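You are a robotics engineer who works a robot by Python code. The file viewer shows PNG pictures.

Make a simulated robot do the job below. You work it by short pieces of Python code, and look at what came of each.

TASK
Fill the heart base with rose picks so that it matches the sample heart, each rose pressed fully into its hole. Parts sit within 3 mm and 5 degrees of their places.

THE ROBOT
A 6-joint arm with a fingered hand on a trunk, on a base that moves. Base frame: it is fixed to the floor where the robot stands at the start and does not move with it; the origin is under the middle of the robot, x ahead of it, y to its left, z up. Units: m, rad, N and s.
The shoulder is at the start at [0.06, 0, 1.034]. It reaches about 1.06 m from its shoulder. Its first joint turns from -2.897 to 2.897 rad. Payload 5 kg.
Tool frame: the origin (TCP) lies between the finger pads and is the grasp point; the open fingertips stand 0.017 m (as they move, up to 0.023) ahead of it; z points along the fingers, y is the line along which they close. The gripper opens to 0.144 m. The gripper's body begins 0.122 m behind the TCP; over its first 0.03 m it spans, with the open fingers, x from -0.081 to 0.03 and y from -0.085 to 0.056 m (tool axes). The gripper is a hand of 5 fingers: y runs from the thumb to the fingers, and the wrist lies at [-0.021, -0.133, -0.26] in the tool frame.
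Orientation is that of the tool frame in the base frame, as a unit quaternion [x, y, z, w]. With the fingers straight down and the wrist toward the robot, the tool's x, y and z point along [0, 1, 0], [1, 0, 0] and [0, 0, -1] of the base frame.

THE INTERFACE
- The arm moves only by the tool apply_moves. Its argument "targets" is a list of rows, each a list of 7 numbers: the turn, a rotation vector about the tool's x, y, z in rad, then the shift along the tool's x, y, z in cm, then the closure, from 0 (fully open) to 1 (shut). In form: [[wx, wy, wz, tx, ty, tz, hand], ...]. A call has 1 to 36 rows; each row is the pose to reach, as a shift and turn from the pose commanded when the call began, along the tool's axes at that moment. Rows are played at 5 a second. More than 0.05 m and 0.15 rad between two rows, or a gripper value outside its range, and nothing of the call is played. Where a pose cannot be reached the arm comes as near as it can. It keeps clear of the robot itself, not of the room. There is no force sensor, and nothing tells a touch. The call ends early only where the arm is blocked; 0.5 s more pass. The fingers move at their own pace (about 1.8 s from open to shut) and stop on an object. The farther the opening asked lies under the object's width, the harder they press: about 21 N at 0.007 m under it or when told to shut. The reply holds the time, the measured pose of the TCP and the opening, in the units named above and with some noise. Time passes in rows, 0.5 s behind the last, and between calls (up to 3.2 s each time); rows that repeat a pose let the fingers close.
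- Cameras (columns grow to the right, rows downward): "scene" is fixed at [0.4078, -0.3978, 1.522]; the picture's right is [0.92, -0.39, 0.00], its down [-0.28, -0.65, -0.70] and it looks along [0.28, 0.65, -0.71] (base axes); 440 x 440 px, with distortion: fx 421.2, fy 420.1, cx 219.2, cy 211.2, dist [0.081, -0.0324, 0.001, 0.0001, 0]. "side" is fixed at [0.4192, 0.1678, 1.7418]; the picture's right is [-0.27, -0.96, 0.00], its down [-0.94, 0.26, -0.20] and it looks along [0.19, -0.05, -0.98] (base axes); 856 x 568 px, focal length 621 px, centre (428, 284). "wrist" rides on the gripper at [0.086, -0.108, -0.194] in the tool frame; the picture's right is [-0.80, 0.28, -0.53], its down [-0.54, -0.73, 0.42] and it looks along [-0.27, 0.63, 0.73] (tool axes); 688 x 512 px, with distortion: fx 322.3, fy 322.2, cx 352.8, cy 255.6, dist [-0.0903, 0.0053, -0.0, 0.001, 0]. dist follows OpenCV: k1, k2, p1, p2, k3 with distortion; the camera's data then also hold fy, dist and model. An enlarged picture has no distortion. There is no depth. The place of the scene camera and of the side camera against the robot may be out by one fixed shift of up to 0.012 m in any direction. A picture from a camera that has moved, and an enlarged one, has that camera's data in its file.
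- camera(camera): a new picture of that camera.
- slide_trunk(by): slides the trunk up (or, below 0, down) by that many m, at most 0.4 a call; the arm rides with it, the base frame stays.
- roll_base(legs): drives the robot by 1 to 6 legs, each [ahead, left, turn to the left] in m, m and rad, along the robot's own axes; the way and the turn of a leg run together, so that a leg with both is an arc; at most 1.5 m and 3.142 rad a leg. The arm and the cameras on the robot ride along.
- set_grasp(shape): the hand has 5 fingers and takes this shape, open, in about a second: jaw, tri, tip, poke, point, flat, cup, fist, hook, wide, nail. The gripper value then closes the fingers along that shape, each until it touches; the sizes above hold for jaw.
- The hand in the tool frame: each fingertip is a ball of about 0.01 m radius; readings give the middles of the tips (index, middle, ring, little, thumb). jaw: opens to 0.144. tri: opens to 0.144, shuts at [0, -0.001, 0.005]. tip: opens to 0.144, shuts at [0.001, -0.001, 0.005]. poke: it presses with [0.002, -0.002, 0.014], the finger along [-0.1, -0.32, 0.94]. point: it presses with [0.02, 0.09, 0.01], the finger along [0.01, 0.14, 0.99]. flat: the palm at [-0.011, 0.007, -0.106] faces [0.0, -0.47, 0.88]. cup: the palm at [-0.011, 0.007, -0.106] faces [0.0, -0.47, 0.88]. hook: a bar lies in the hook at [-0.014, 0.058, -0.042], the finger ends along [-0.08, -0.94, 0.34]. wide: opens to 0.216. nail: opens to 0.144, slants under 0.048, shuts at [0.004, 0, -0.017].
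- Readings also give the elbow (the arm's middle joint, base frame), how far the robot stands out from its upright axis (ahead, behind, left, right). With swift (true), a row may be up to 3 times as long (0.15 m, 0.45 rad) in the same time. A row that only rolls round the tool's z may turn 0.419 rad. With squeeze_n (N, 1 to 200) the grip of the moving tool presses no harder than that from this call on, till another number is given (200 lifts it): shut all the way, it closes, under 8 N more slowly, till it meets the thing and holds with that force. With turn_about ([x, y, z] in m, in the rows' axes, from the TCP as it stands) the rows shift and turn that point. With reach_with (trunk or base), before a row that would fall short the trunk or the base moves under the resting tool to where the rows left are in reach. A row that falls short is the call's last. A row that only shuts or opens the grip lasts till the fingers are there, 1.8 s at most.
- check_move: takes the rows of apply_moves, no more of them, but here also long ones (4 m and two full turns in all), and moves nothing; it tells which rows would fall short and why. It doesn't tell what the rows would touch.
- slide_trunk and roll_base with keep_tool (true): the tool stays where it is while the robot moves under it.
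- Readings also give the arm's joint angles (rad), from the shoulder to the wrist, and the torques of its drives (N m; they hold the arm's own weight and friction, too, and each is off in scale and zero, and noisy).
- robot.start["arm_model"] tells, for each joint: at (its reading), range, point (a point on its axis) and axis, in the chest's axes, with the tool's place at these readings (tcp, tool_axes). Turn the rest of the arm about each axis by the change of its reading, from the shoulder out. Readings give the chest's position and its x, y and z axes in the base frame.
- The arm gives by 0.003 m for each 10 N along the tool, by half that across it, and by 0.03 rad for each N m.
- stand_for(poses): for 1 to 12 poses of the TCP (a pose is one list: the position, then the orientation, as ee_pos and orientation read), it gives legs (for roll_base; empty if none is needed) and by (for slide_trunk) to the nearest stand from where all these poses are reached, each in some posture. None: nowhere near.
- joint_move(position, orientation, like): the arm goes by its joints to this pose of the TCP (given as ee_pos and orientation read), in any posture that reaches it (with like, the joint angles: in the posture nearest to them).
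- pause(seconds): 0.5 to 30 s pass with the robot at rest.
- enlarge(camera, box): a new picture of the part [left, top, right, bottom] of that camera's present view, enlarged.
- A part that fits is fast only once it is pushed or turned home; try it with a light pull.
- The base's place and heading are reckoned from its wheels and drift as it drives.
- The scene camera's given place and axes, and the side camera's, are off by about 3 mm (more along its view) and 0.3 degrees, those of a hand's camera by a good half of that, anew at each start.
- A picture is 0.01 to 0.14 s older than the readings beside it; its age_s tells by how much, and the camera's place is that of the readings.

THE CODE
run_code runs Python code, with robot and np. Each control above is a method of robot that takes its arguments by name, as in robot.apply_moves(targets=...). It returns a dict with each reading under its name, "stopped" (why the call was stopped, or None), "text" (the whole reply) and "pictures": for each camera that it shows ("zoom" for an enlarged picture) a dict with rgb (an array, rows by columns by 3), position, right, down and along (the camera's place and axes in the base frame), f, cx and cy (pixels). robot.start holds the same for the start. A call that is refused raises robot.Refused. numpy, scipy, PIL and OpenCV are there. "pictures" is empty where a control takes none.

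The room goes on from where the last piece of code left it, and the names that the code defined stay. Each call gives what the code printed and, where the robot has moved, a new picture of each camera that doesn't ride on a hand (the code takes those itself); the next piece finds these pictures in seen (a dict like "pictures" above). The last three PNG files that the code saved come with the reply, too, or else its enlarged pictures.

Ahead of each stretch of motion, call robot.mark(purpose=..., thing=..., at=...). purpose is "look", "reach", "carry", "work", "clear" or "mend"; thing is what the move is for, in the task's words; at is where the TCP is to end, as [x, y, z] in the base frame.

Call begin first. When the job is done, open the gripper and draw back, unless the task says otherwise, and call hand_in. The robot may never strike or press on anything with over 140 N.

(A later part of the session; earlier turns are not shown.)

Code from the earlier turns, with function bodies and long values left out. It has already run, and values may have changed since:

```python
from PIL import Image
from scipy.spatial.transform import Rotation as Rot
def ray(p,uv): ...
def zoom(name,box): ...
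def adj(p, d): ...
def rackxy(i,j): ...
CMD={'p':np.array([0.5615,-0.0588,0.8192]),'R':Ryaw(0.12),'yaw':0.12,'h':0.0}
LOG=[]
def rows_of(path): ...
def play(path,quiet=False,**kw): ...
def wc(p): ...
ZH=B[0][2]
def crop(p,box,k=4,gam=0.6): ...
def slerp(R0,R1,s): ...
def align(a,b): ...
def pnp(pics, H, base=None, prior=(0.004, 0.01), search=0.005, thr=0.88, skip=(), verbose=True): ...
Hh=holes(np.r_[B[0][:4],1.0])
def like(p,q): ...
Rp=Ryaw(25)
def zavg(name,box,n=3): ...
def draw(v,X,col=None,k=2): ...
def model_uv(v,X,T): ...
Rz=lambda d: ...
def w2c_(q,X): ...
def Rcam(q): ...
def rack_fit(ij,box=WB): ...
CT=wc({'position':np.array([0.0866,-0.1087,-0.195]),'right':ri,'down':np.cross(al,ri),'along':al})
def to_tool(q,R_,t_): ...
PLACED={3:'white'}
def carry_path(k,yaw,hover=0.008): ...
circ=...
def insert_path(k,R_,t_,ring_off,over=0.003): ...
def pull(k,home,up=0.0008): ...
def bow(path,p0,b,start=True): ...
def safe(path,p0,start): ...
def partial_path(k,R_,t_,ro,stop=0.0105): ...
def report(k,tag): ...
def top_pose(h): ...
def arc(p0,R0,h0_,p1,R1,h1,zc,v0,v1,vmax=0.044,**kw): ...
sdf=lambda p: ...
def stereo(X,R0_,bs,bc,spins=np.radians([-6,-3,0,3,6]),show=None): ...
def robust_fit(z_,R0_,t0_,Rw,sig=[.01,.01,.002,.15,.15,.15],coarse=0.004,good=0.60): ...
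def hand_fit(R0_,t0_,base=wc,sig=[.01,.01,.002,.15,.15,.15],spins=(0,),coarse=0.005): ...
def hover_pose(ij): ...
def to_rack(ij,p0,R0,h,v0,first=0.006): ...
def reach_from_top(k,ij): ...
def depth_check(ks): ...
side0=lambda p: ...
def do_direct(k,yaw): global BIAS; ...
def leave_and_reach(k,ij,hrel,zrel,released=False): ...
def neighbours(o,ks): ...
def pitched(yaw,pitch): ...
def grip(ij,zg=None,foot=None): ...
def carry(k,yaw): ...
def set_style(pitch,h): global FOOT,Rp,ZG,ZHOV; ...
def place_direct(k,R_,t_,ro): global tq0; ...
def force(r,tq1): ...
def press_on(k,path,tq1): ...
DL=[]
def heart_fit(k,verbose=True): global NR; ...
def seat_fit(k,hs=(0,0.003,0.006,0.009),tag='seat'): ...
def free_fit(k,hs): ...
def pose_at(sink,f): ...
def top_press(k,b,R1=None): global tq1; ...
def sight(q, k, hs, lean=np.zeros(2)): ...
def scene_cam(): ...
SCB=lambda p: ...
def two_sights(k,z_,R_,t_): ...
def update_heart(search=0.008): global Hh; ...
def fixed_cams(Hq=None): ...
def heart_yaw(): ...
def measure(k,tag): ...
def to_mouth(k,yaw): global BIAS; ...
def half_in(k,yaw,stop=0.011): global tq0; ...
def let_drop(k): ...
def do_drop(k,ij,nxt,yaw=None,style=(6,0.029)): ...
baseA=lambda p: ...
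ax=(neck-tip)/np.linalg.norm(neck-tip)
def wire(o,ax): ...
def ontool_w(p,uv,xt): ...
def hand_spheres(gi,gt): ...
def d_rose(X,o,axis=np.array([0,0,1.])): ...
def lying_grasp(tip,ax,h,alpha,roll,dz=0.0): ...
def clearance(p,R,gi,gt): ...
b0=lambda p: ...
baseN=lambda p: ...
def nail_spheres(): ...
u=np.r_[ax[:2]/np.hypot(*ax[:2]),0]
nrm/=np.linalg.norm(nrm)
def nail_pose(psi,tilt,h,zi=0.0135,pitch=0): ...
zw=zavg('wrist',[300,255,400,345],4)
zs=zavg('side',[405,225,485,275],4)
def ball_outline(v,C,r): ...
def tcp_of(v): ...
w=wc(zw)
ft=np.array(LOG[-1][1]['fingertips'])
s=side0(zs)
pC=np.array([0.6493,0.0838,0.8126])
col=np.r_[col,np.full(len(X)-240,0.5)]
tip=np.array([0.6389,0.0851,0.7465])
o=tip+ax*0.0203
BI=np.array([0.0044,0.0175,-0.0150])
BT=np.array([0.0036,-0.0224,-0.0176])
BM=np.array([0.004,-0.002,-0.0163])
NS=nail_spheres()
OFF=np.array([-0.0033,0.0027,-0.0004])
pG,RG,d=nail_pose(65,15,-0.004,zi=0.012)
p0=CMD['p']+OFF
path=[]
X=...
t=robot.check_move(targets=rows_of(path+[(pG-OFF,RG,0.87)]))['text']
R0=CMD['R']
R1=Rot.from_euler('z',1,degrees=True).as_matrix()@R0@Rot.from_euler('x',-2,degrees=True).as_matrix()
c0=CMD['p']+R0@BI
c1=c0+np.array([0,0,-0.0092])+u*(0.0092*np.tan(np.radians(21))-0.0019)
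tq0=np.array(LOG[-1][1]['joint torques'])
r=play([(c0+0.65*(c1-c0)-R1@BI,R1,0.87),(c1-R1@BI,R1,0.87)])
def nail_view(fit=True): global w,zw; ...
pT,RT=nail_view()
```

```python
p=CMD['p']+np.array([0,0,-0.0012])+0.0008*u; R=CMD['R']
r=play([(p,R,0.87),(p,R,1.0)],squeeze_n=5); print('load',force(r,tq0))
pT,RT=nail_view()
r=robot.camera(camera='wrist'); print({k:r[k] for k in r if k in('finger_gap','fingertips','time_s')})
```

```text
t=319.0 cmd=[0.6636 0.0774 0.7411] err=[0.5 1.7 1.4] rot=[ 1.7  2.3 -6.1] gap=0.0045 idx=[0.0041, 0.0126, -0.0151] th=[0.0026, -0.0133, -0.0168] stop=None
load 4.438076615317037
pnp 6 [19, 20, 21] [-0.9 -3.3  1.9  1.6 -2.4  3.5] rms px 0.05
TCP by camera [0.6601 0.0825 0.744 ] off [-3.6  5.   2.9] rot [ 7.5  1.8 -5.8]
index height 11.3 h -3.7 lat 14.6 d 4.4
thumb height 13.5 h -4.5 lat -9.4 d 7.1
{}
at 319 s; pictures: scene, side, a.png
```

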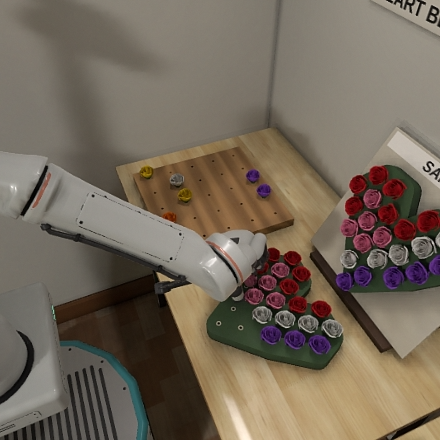

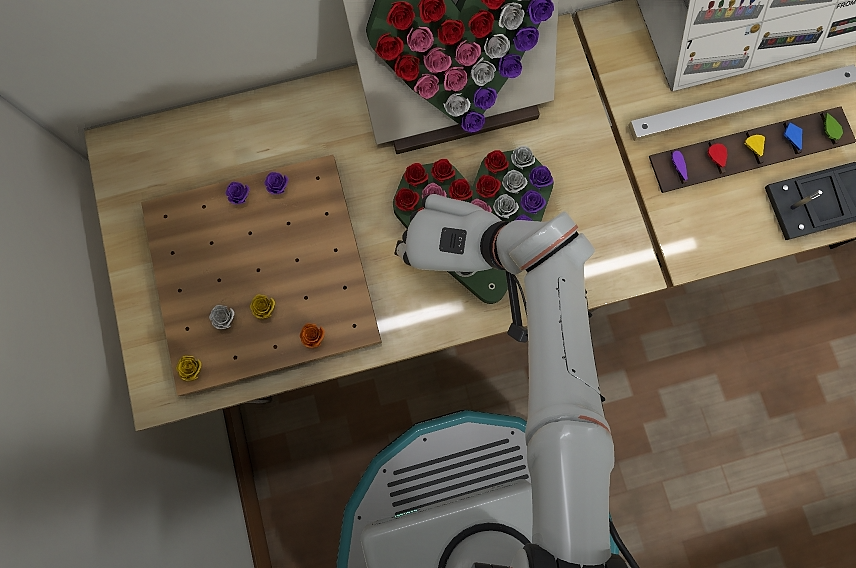

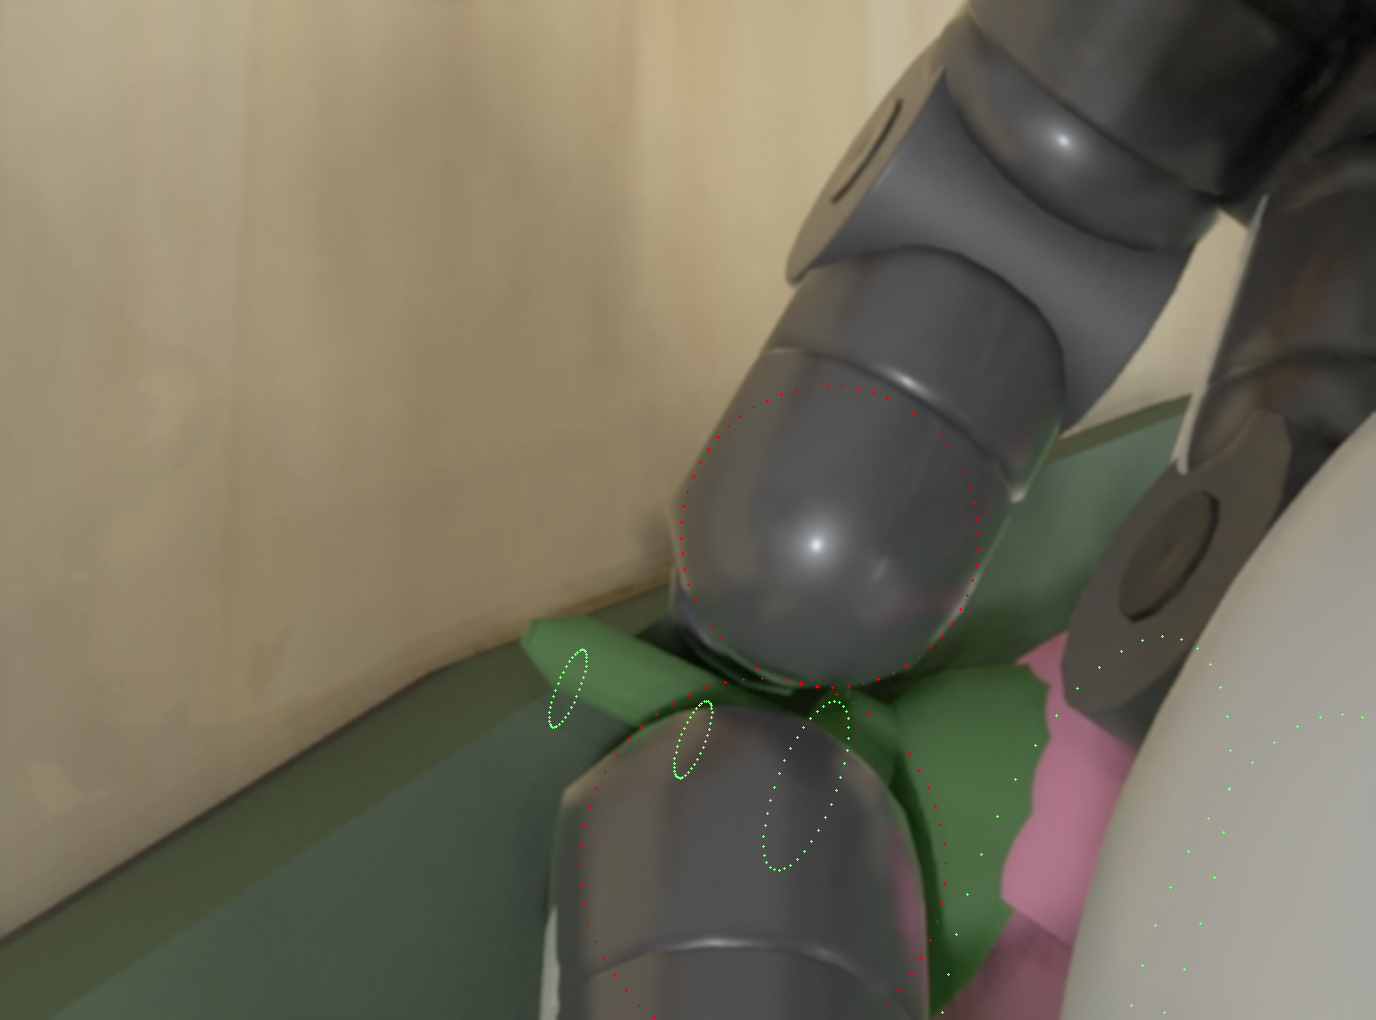

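```python
zA=zavg('wrist',[285,255,405,345],3)
p=CMD['p'].copy(); R=CMD['R']
r=play([(p+[0,0,0.004]-0.001*u,R,1.0),(p+[0,0,0.009]-0.005*u,R,1.0)]); print('load',force(r,tq0))
pT,RT=nail_view(); zB=zw
Image.fromarray(np.hstack([crop(zA,[0,0,688,512],k=1.2),crop(zB,[0,0,688,512],k=1.2)])).save('b.png')
```

```text
t=319.9 cmd=[0.6589 0.079  0.7501] err=[-0.1 -1.2 -0.6] rot=[-0.6  0.7 -6.3] gap=0.0 idx=[0.0047, 0.0092, -0.0161] th=[0.0025, -0.0106, -0.018] stop=None
load 2.833341773924464
pnp 6 [19, 20, 21] [-1.6 -4.   0.1  1.6 -2.3  3.7] rms px 0.05
TCP by camera [0.6558 0.0818 0.7503] off [-3.1  2.8  0.2] rot [ 3.5  1.4 -4.7]
index height 18.3 h -5.9 lat 9.3 d 12.8
thumb height 21.2 h -5.3 lat -8.6 d 15.7
at 320 s; pictures: scene, side, a.png, b.png
```

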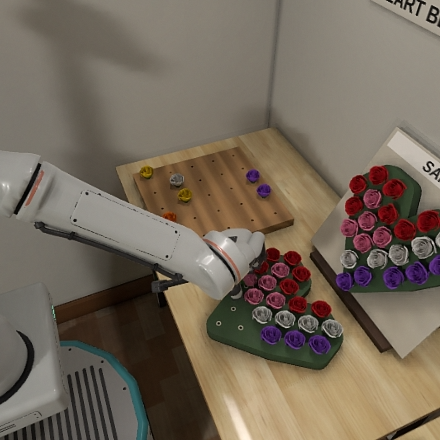

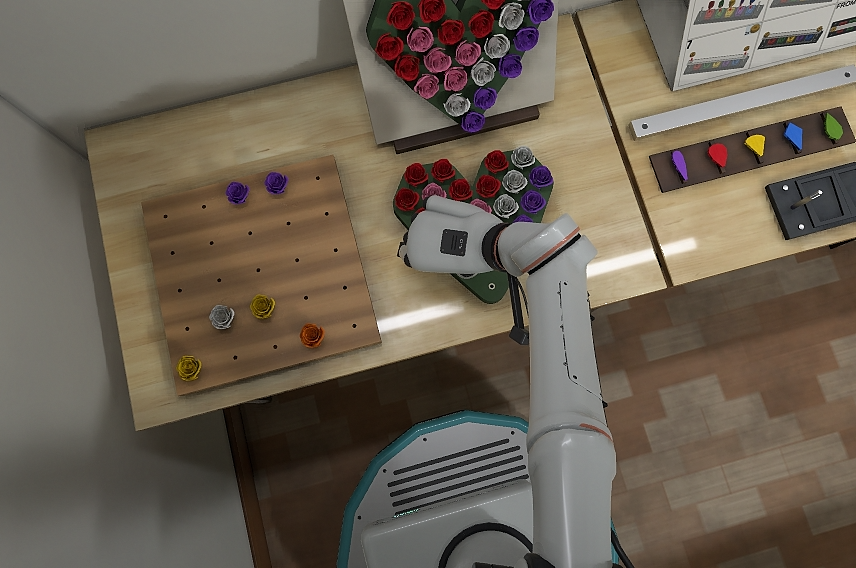

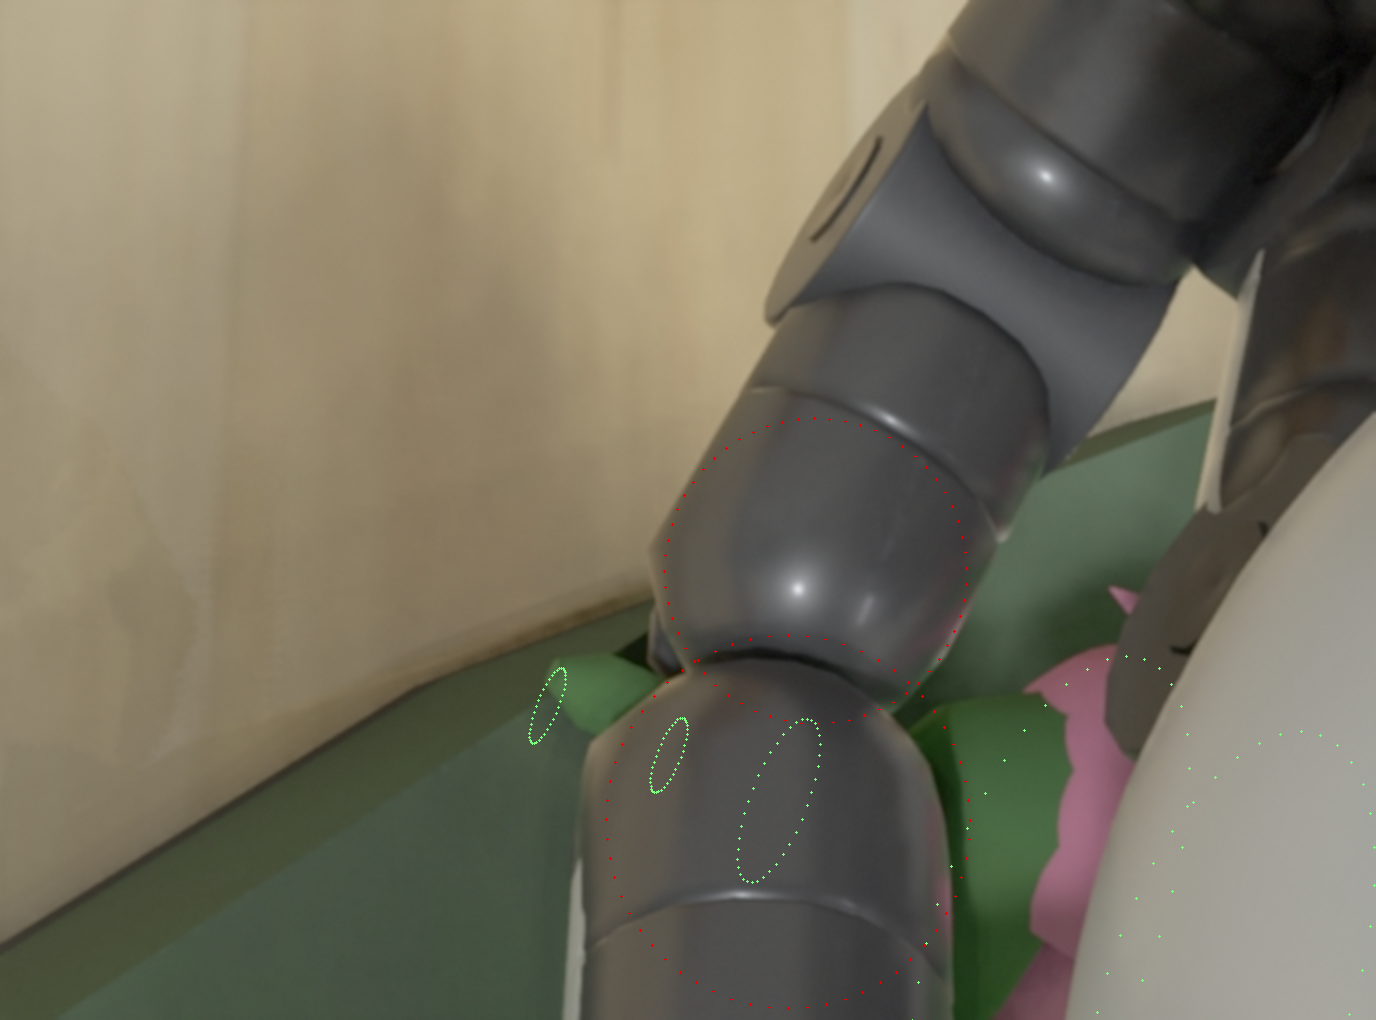

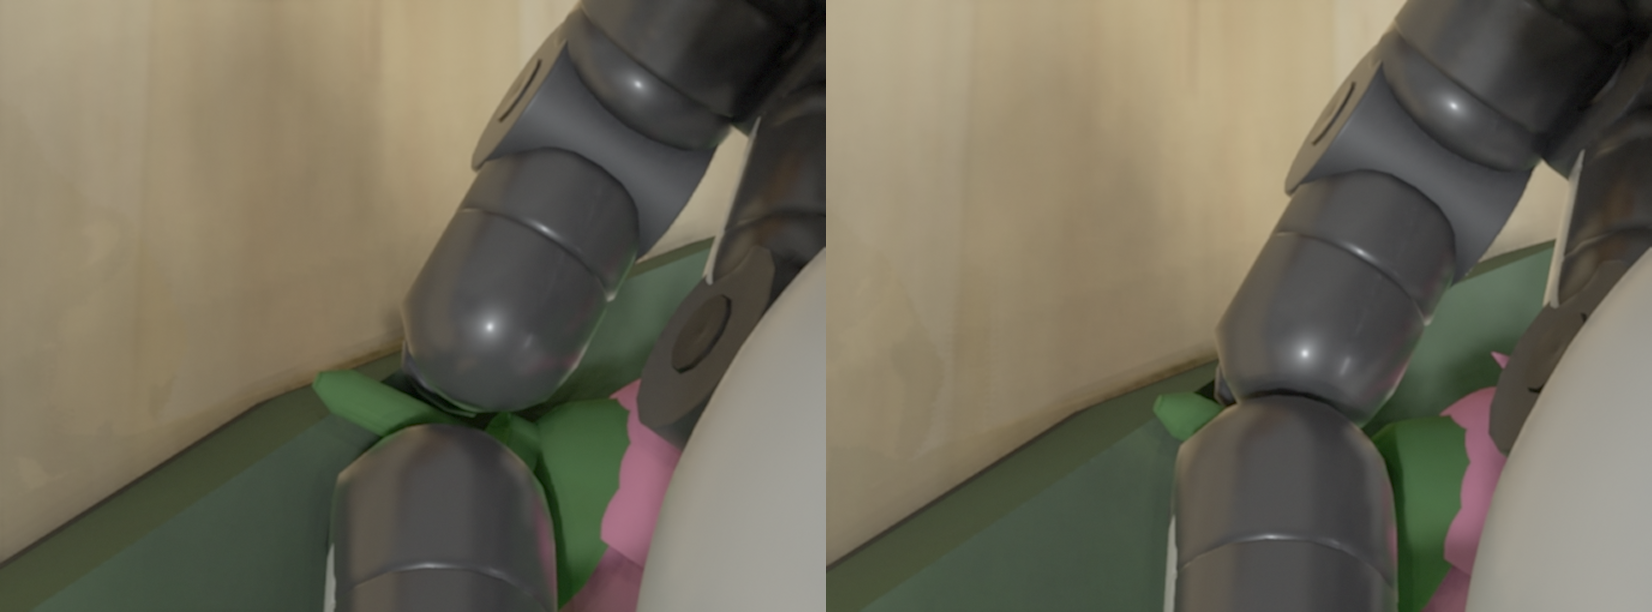

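```python
zc=zavg('scene',[215,265,275,325],4); zs=zavg('side',[390,205,500,290],3); zw2=zavg('wrist',[310,290,380,345],4)
Image.fromarray(crop(zc,[0,0,440,440],k=2,gam=0.6)).save('a.png'); Image.fromarray(crop(zw2,[0,0,688,512],k=1.5,gam=0.5)).save('b.png')
for L in LOG[-3:]: print(L[1]['fingertips'],L[1]['finger_gap'])
print(LOG[-1][1].keys())
```

```text
[[0.0038, 0.0198, -0.0162], [-0.0112, -0.0049, -0.0666], [-0.0349, -0.0099, -0.0789], [-0.0524, -0.0111, -0.0882], [0.003, -0.0221, -0.0175]] 0.0183
[[0.0041, 0.0126, -0.0151], [-0.0112, -0.0049, -0.0666], [-0.0349, -0.0099, -0.0789], [-0.0524, -0.0111, -0.0882], [0.0026, -0.0133, -0.0168]] 0.0045
[[0.0047, 0.0092, -0.0161], [-0.0124, -0.0047, -0.076], [-0.0348, -0.009, -0.0863], [-0.051, -0.0101, -0.094], [0.0025, -0.0106, -0.018]] 0.0
dict_keys(['stopped', 'time_s', 'ee_pos', 'orientation', 'finger_gap', 'shape', 'fingertips', 'joint angles', 'joint torques', 'elbow', "joints allow a turn about the tool's z of", 'trunk travel left (down, up)', 'robot x, y, heading', 'stands out', 'chest position', 'chest axes'])
at 320 s; pictures: a.png, b.png
```

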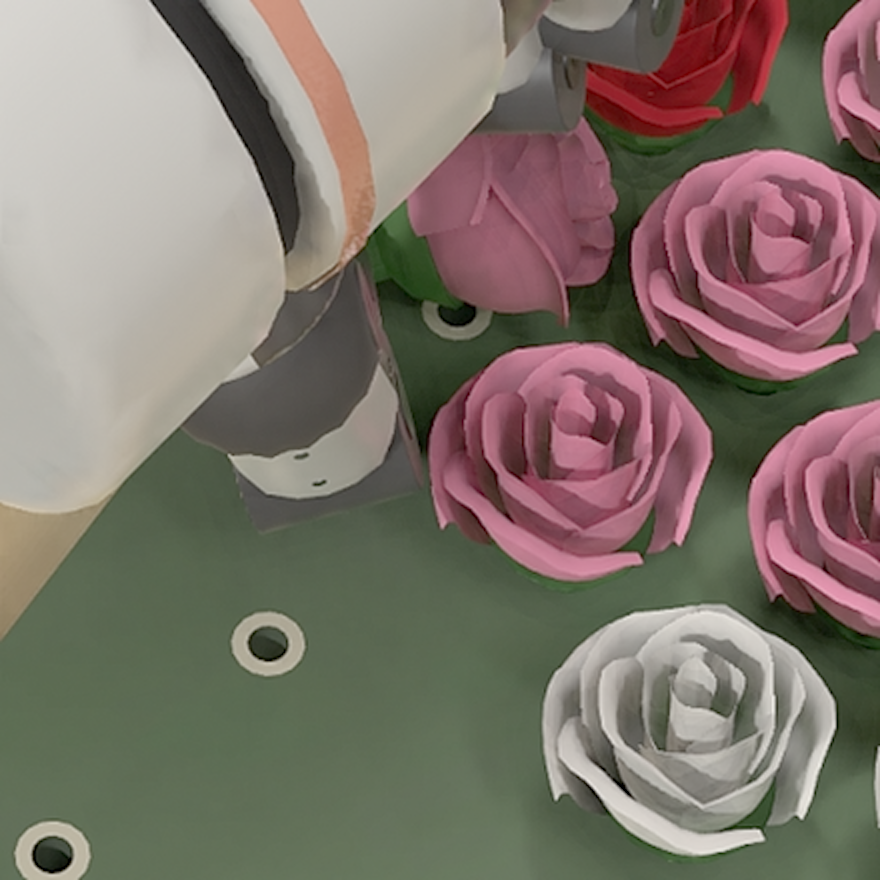

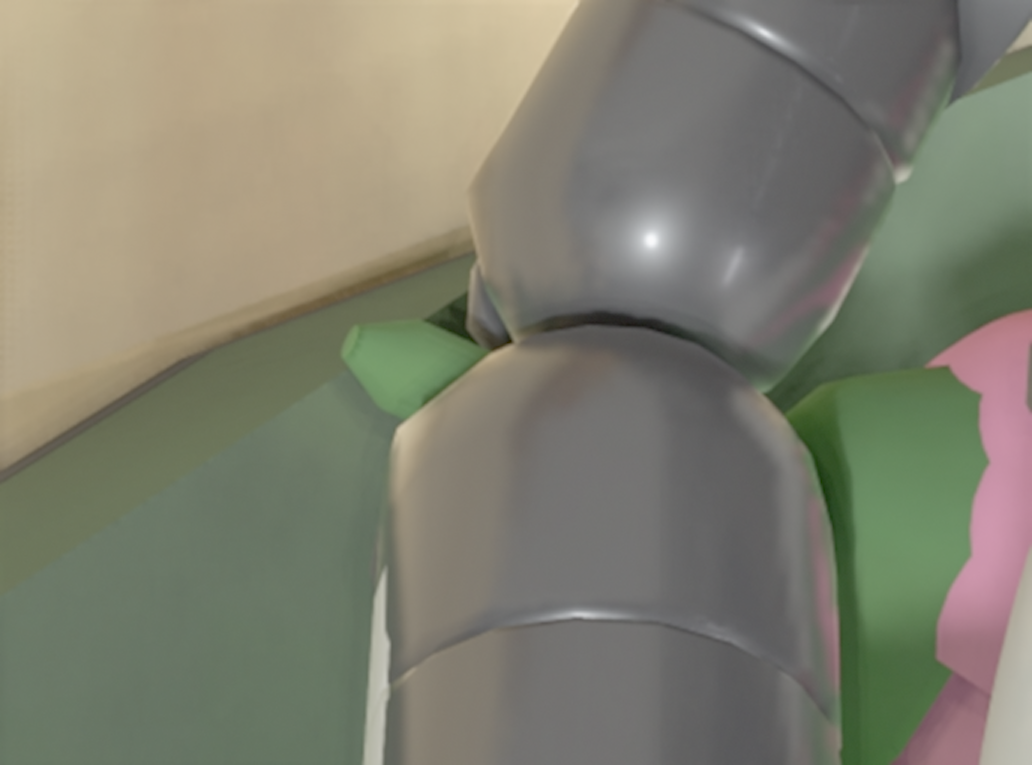

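```python
w2=like(zw2,w); c=SCB(zc)
d=ray(w2,np.array([[351/1.5,343/1.5]]))[0]
for zt in (0.7465,0.749,0.751,0.753,0.755,0.757):
    P=w2['position']+d*(zt-w2['position'][2])/d[2]; print(zt,P.round(4),'tool',(RT.T@(P-pT)*1000).round(1))
def wire2(o,ax):
    Rw=align(np.array([0,0,1.]),ax)
    return np.vstack([(circ*rad+[0,0,h])@Rw.T+o for rad,h in [(0.001,-0.0203),(0.0025,-0.0167),(0.0055,0),(0.0125,0.013),(0.0176,0.023),(0.012,0.034)]])
X=wire2(o+0.0006*ax,ax)
Image.fromarray(draw(c,X,k=2)).save('a.png'); Image.fromarray(draw(w,X,k=2)).save('b.png')
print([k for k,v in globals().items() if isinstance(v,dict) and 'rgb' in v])
```

```text
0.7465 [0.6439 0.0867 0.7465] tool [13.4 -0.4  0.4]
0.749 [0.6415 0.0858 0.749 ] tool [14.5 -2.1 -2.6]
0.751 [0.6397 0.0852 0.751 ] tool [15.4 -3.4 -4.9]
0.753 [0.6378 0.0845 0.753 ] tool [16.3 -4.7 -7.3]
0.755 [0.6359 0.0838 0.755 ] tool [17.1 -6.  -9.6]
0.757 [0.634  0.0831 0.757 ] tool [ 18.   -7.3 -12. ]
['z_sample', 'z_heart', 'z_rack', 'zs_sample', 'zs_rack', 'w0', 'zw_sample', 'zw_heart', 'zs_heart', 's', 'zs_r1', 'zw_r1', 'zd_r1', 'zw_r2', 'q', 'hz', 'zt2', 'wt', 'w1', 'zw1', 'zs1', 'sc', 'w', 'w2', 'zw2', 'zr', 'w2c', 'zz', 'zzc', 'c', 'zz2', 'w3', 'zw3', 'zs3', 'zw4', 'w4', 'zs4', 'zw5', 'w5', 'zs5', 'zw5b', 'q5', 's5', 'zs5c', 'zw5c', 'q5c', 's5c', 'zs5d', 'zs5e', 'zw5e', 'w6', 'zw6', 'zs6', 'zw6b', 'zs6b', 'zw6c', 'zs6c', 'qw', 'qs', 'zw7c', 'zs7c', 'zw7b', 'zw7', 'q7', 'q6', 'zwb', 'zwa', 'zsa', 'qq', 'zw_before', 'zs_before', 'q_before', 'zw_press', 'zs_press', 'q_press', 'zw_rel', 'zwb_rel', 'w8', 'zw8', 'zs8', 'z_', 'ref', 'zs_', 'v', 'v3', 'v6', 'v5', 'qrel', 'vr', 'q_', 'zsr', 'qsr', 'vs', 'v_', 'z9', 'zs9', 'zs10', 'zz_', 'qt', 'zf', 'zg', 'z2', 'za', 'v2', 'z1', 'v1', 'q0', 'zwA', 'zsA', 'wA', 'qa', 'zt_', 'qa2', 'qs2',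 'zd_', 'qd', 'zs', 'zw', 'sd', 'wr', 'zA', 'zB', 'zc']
at 320 s; pictures: a.png, b.png
```

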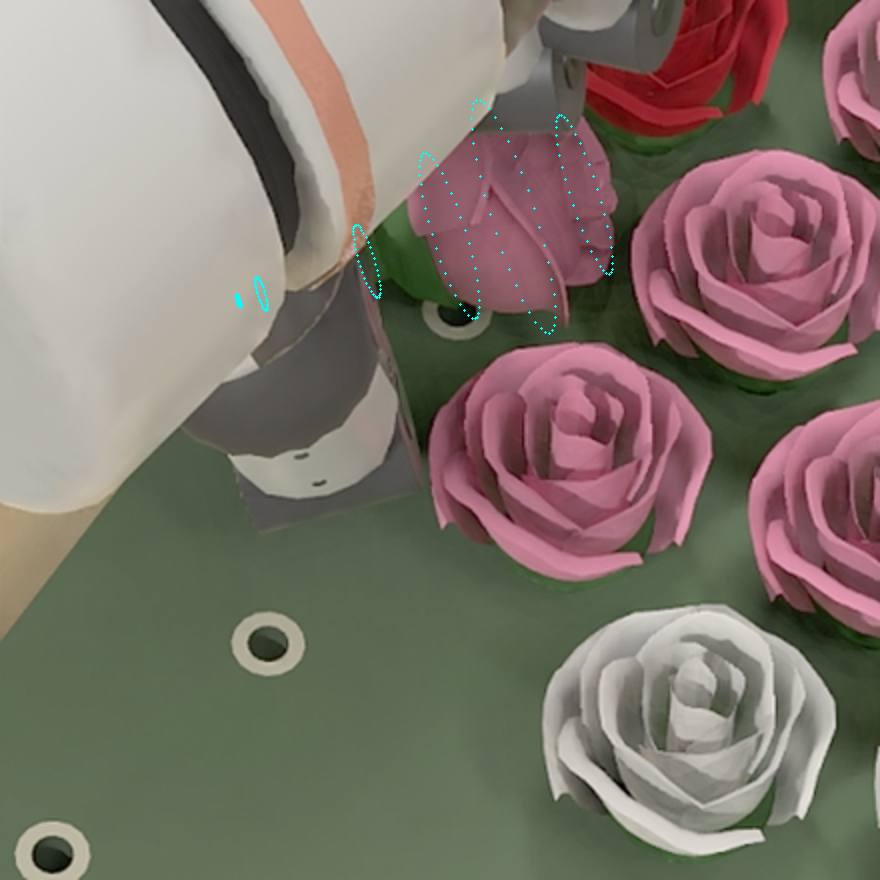

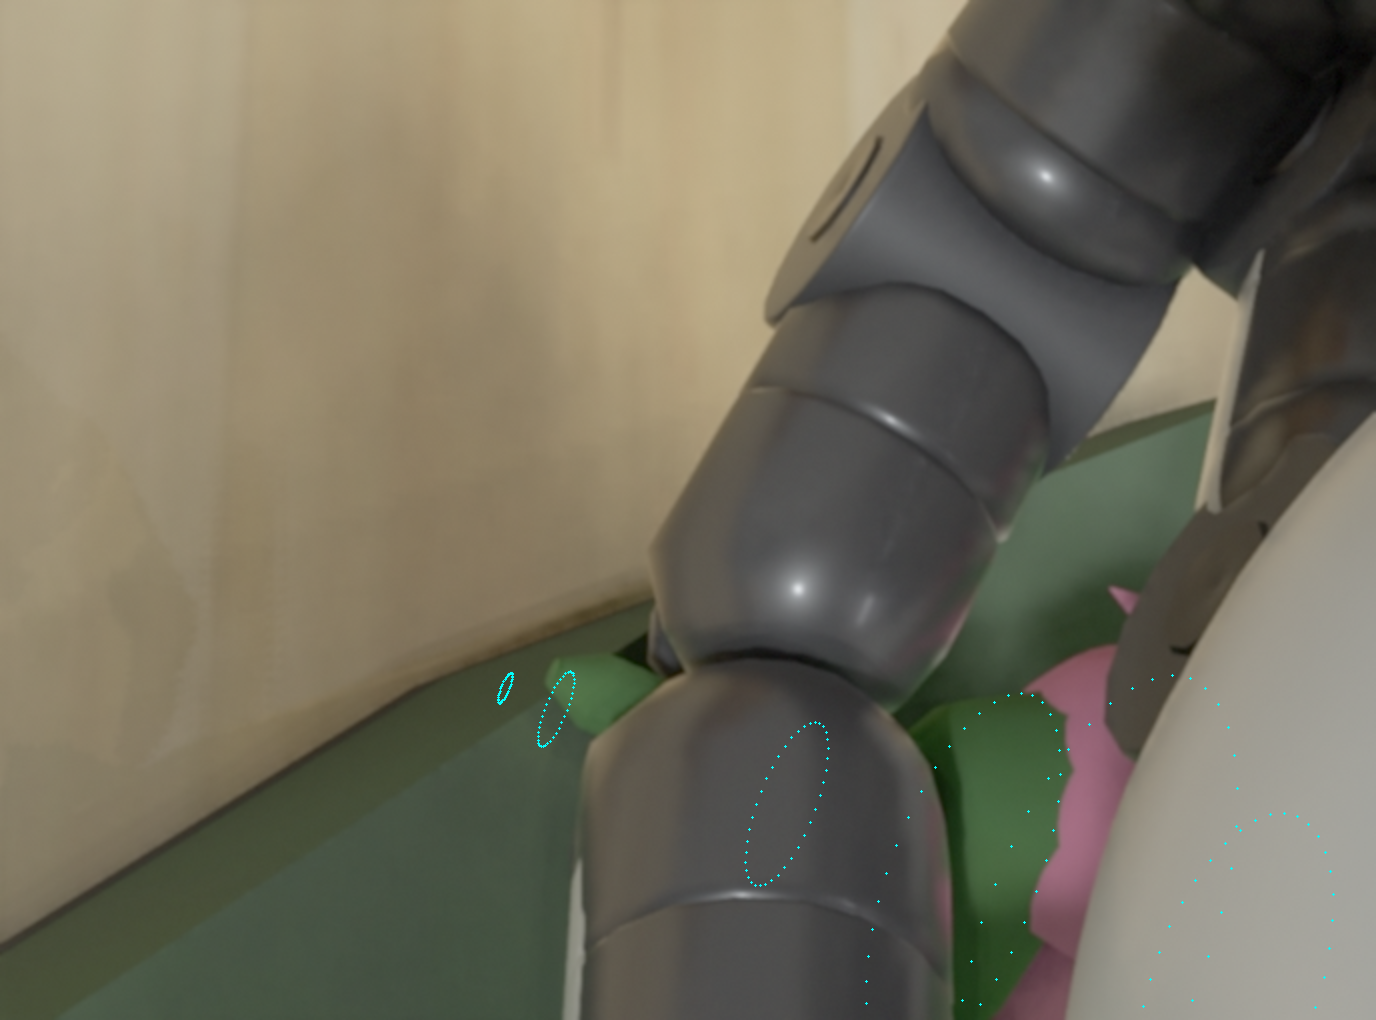

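```python
zA=zavg('wrist',[285,255,405,345],3); zcA=zc
p=CMD['p'].copy(); R=CMD['R']
r=play([(p+[0,0,0.006]-0.002*u,R,1.0)]); print('load',force(r,tq0))
pT,RT=nail_view(); zB=zw; zc=zavg('scene',[215,265,275,325],4)
Image.fromarray(np.hstack([crop(zA,[0,0,688,512],k=1.2),crop(zB,[0,0,688,512],k=1.2)])).save('b.png')
Image.fromarray(np.hstack([crop(zcA,[0,0,440,440],k=1.8),crop(zc,[0,0,440,440],k=1.8)])).save('a.png')
```

```text
t=320.6 cmd=[0.657  0.0796 0.7561] err=[ 0.2  0.7 -0.7] rot=[-0.6  0.7 -6.3] gap=0.0 idx=[0.0047, 0.0092, -0.0161] th=[0.0027, -0.0107, -0.0184] stop=None
load 2.4981250710767124
pnp 6 [19, 20, 21] [-0.9 -3.9  0.1  0.6 -2.4  3.6] rms px 0.05
TCP by camera [0.6543 0.0827 0.7566] off [-2.7  3.1  0.5] rot [ 3.7  0.6 -3.8]
index height 24.6 h -5.1 lat 9.7 d 19.3
thumb height 27.8 h -4.7 lat -8.3 d 22.6
at 321 s; pictures: scene, side, b.png, a.png
```

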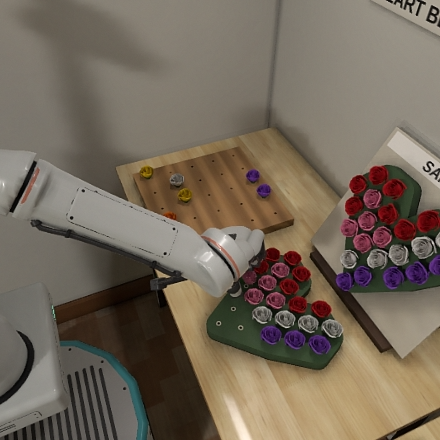

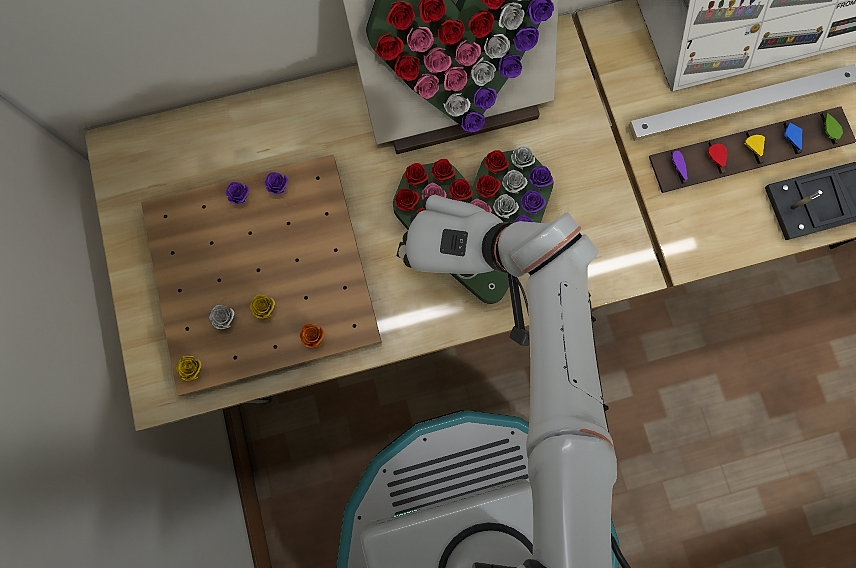

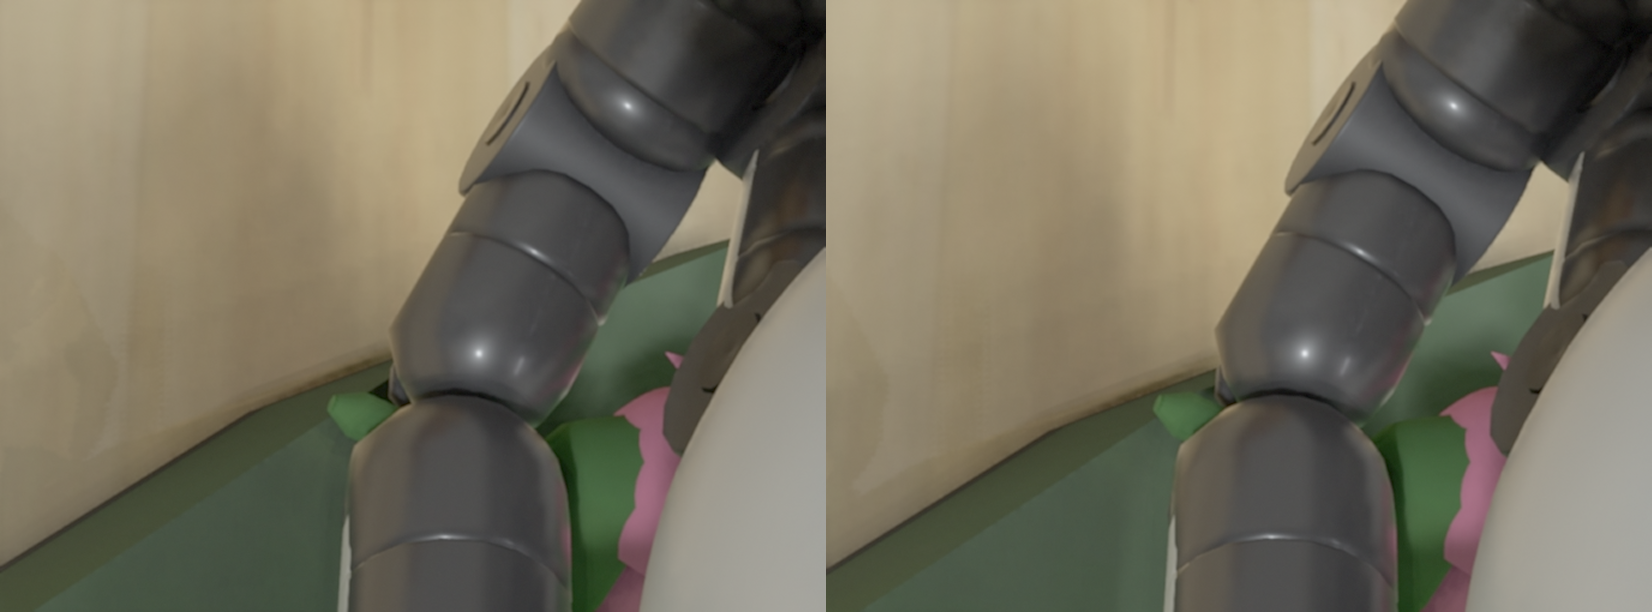

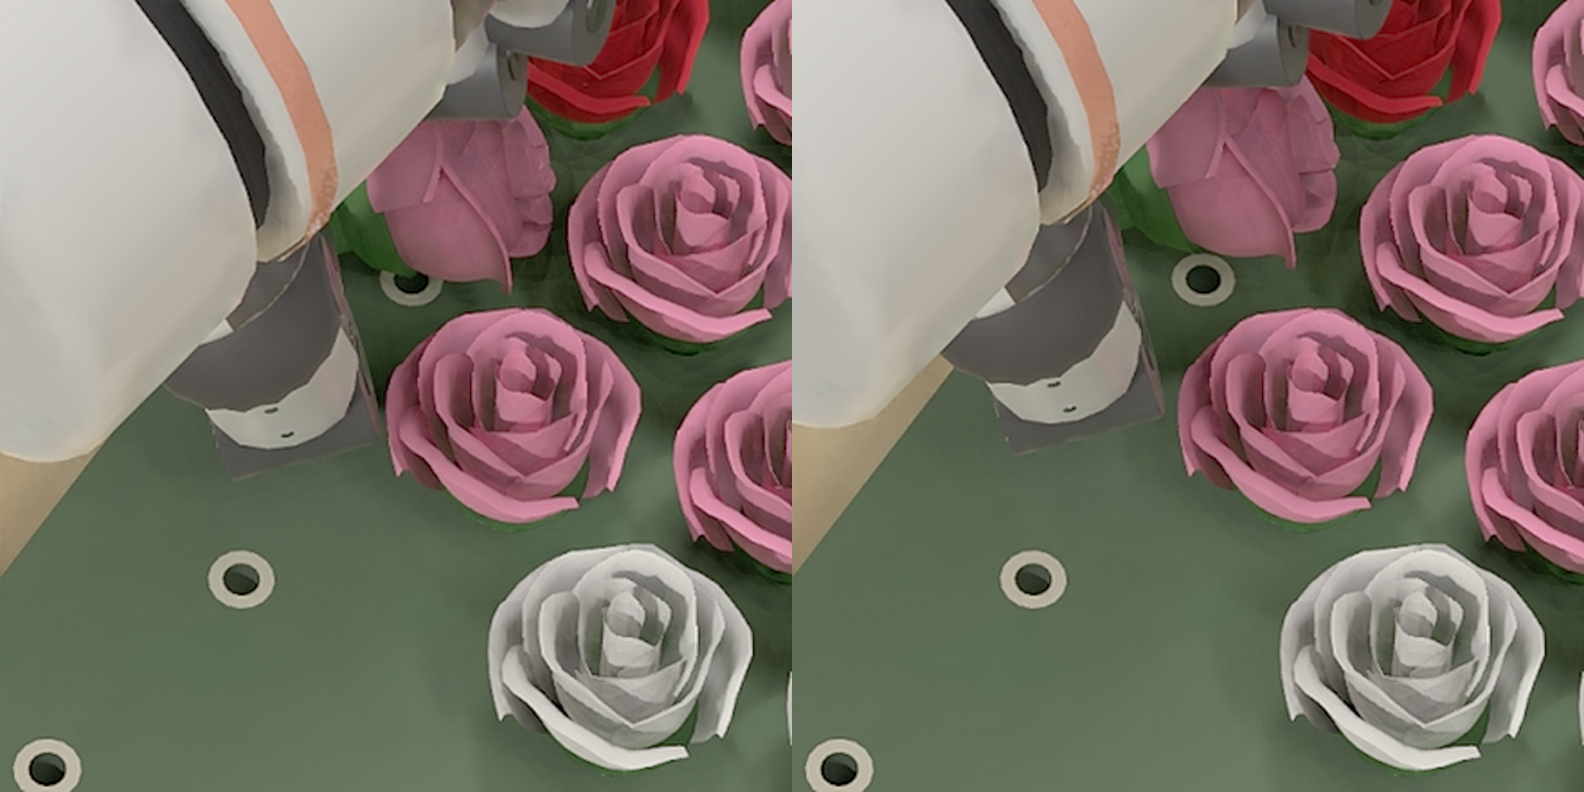

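```python
TIPT=np.array([0.0155,-0.003,-0.004]); axw=np.array([np.cos(np.radians(16))*np.cos(np.radians(-20)),np.cos(np.radians(16))*np.sin(np.radians(-20)),np.sin(np.radians(16))]); AXT=RT.T@axw; print(AXT)
c=SCB(zc); tw=pT+RT@TIPT; X=wire2(tw+0.0203*axw,axw)
Image.fromarray(np.hstack([draw(c,X,k=2)[:880],draw(w,X,k=2)[140:1020,400:]])).save('a.png')
azS=-62; aS=np.array([np.cos(np.radians(21))*np.cos(np.radians(azS)),np.cos(np.radians(21))*np.sin(np.radians(azS)),np.sin(np.radians(21))]); tS=np.array([0.720,0.314,0.7465])
RS=Rot.from_euler('z',azS+20,degrees=True).as_matrix()@CMD['R']; pS=tS-RS@TIPT; pS[2]=0.7475; print(pS)
seq=[(np.array([0.64,0.12,0.775]),CMD['R'],1),(pS,RS,1)]
for al in (20,):
    p2,R2=lying_grasp(tS,aS,0.027,al,0); seq+=[(p2+[0,0,0.03],R2,1),(p2,R2,1),(p2+[0,0,0.04],R2,1)]
    Ru=align(aS,np.array([0,0,1.]))@R2; hole=np.r_[rackxy(2,0),ZH]
    for zz_ in (0.06,0.027): seq.append((hole+[0,0,zz_]-Ru@np.array([0.0004,-0.0025,0.006]),Ru,1))
    seq.append((hover_pose((2,0)),Rp,1))
    S=hand_spheres(0.035,0.035)
    for nm,(p_,R_) in dict(pick=(p2,R2),stand=seq[-2][:2]).items():
        X=p_+S[:,:3]@R_.T; print(nm,((X[:,2]-S[:,3]-ZH)*1000).round(0))
print(robot.check_move(targets=rows_of(seq))['text'])
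for i in range(2,len(seq)): print(i,robot.check_move(targets=rows_of(seq[:i+1]))['text'][:200])
print(LOG[-1][1]['joint angles']); print([j['range'] for j in robot.start['arm_model']['joints']] if 'joints' in robot.start['arm_model'] else robot.start['arm_model'])
```

```text
[-0.9972  0.0722 -0.0174]
[0.7294 0.3007 0.7475]
pick [  5.   8.  13.  14.  20.  20.  28.  26.   4.  62.  54.  99.  46.  95.  43.  91.  37.  84. 206.  97. 125. 143.]
stand [ 15.  17.  20.  21.  25.  25.  30.  29.  16.  54.  41.  62.  55.  85.  77. 108.  98. 134.  64.  65.  90. 103.]
every row is in reach
fingertips at the last pose, as now bent (base frame): [[0.714, 0.25, 0.802], [0.703, 0.226, 0.861], [0.709, 0.204, 0.871], [0.713, 0.188, 0.879], [0.698, 0.24, 0.802]]
2 every row is in reach
fingertips at the last pose, as now bent (base frame): [[0.753, 0.276, 0.815], [0.758, 0.238, 0.865], [0.767, 0.214, 0.868], [0.774, 0.197, 0.87], [0.738, 0.265, 0.816]]
3 every row is in reach
fingertips at the last pose, as now bent (base frame): [[0.753, 0.276, 0.785], [0.758, 0.238, 0.835], [0.767, 0.214, 0.838], [0.774, 0.197, 0.84], [0.738, 0.265, 0.786]]
4 every row is in reach
fingertips at the last pose, as now bent (base frame): [[0.753, 0.276, 0.825], [0.758, 0.238, 0.875], [0.767, 0.214, 0.878], [0.774, 0.197, 0.88], [0.738, 0.265, 0.826]]
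5 every row is in reach
fingertips at the last pose, as now bent (base frame): [[0.709, 0.263, 0.815], [0.68, 0.287, 0.868], [0.681, 0.28, 0.892], [0.681, 0.275, 0.91], [0.692, 0.255, 0.818]]
6 every row is in reach
fingertips at the last pose, as now bent (base frame): [[0.709, 0.263, 0.782], [0.68, 0.287, 0.835], [0.681, 0.28, 0.859], [0.681, 0.275, 0.877], [0.692, 0.255, 0.785]]
7 every row is in reach
fingertips at the last pose, as now bent (base frame): [[0.714, 0.25, 0.802], [0.703, 0.226, 0.861], [0.709, 0.204, 0.871], [0.713, 0.188, 0.879], [0.698, 0.24, 0.802]]
[0.387, 0.147, 0.0, 2.025, 0.609, 1.073, -2.47]
{'at': [0.64891, -0.18291, 0.0, 2.19388, 0.40369, 0.79727, -1.24913], 'range': [[-2.86234, 2.86234], [-1.46608, 2.05949], [0.0, 0.0], [0.03491, 2.56563], [-2.86234, 2.86234], [-2.86234, 2.86234], [-3.00197, 3.00197]], 'point': [[0.0597, 0.0, -0.1714], [0.0596, 0.0, 0.0003], [0.0442, 0.0117, 0.1046], [0.0389, 0.0157, 0.3552], [0.1468, -0.0662, 0.3347], [0.348, -0.2187, 0.216], [0.3901, -0.2187, 0.1601]], 'axis': [[0.0004, 0.0, -1.0], [0.6043, 0.7967, 0.0002], [0.0, 0.0, 0.0], [0.6043, 0.7967, 0.0002], [0.721, -0.5468, -0.4257], [0.9572, 0.2734, 0.095], [0.6019, -0.0003, -0.7986]], 'slides': [False, False, False, False, False, False, False], 'tcp': [0.4813, -0.1975, -0.0442], 'tool_axes': [[0.0003, 1.0, -0.0001], [1.0, -0.0003, 0.0001], [0.0001, -0.0001, -1.0]]}
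at 321 s; pictures: scene, side, a.png
```

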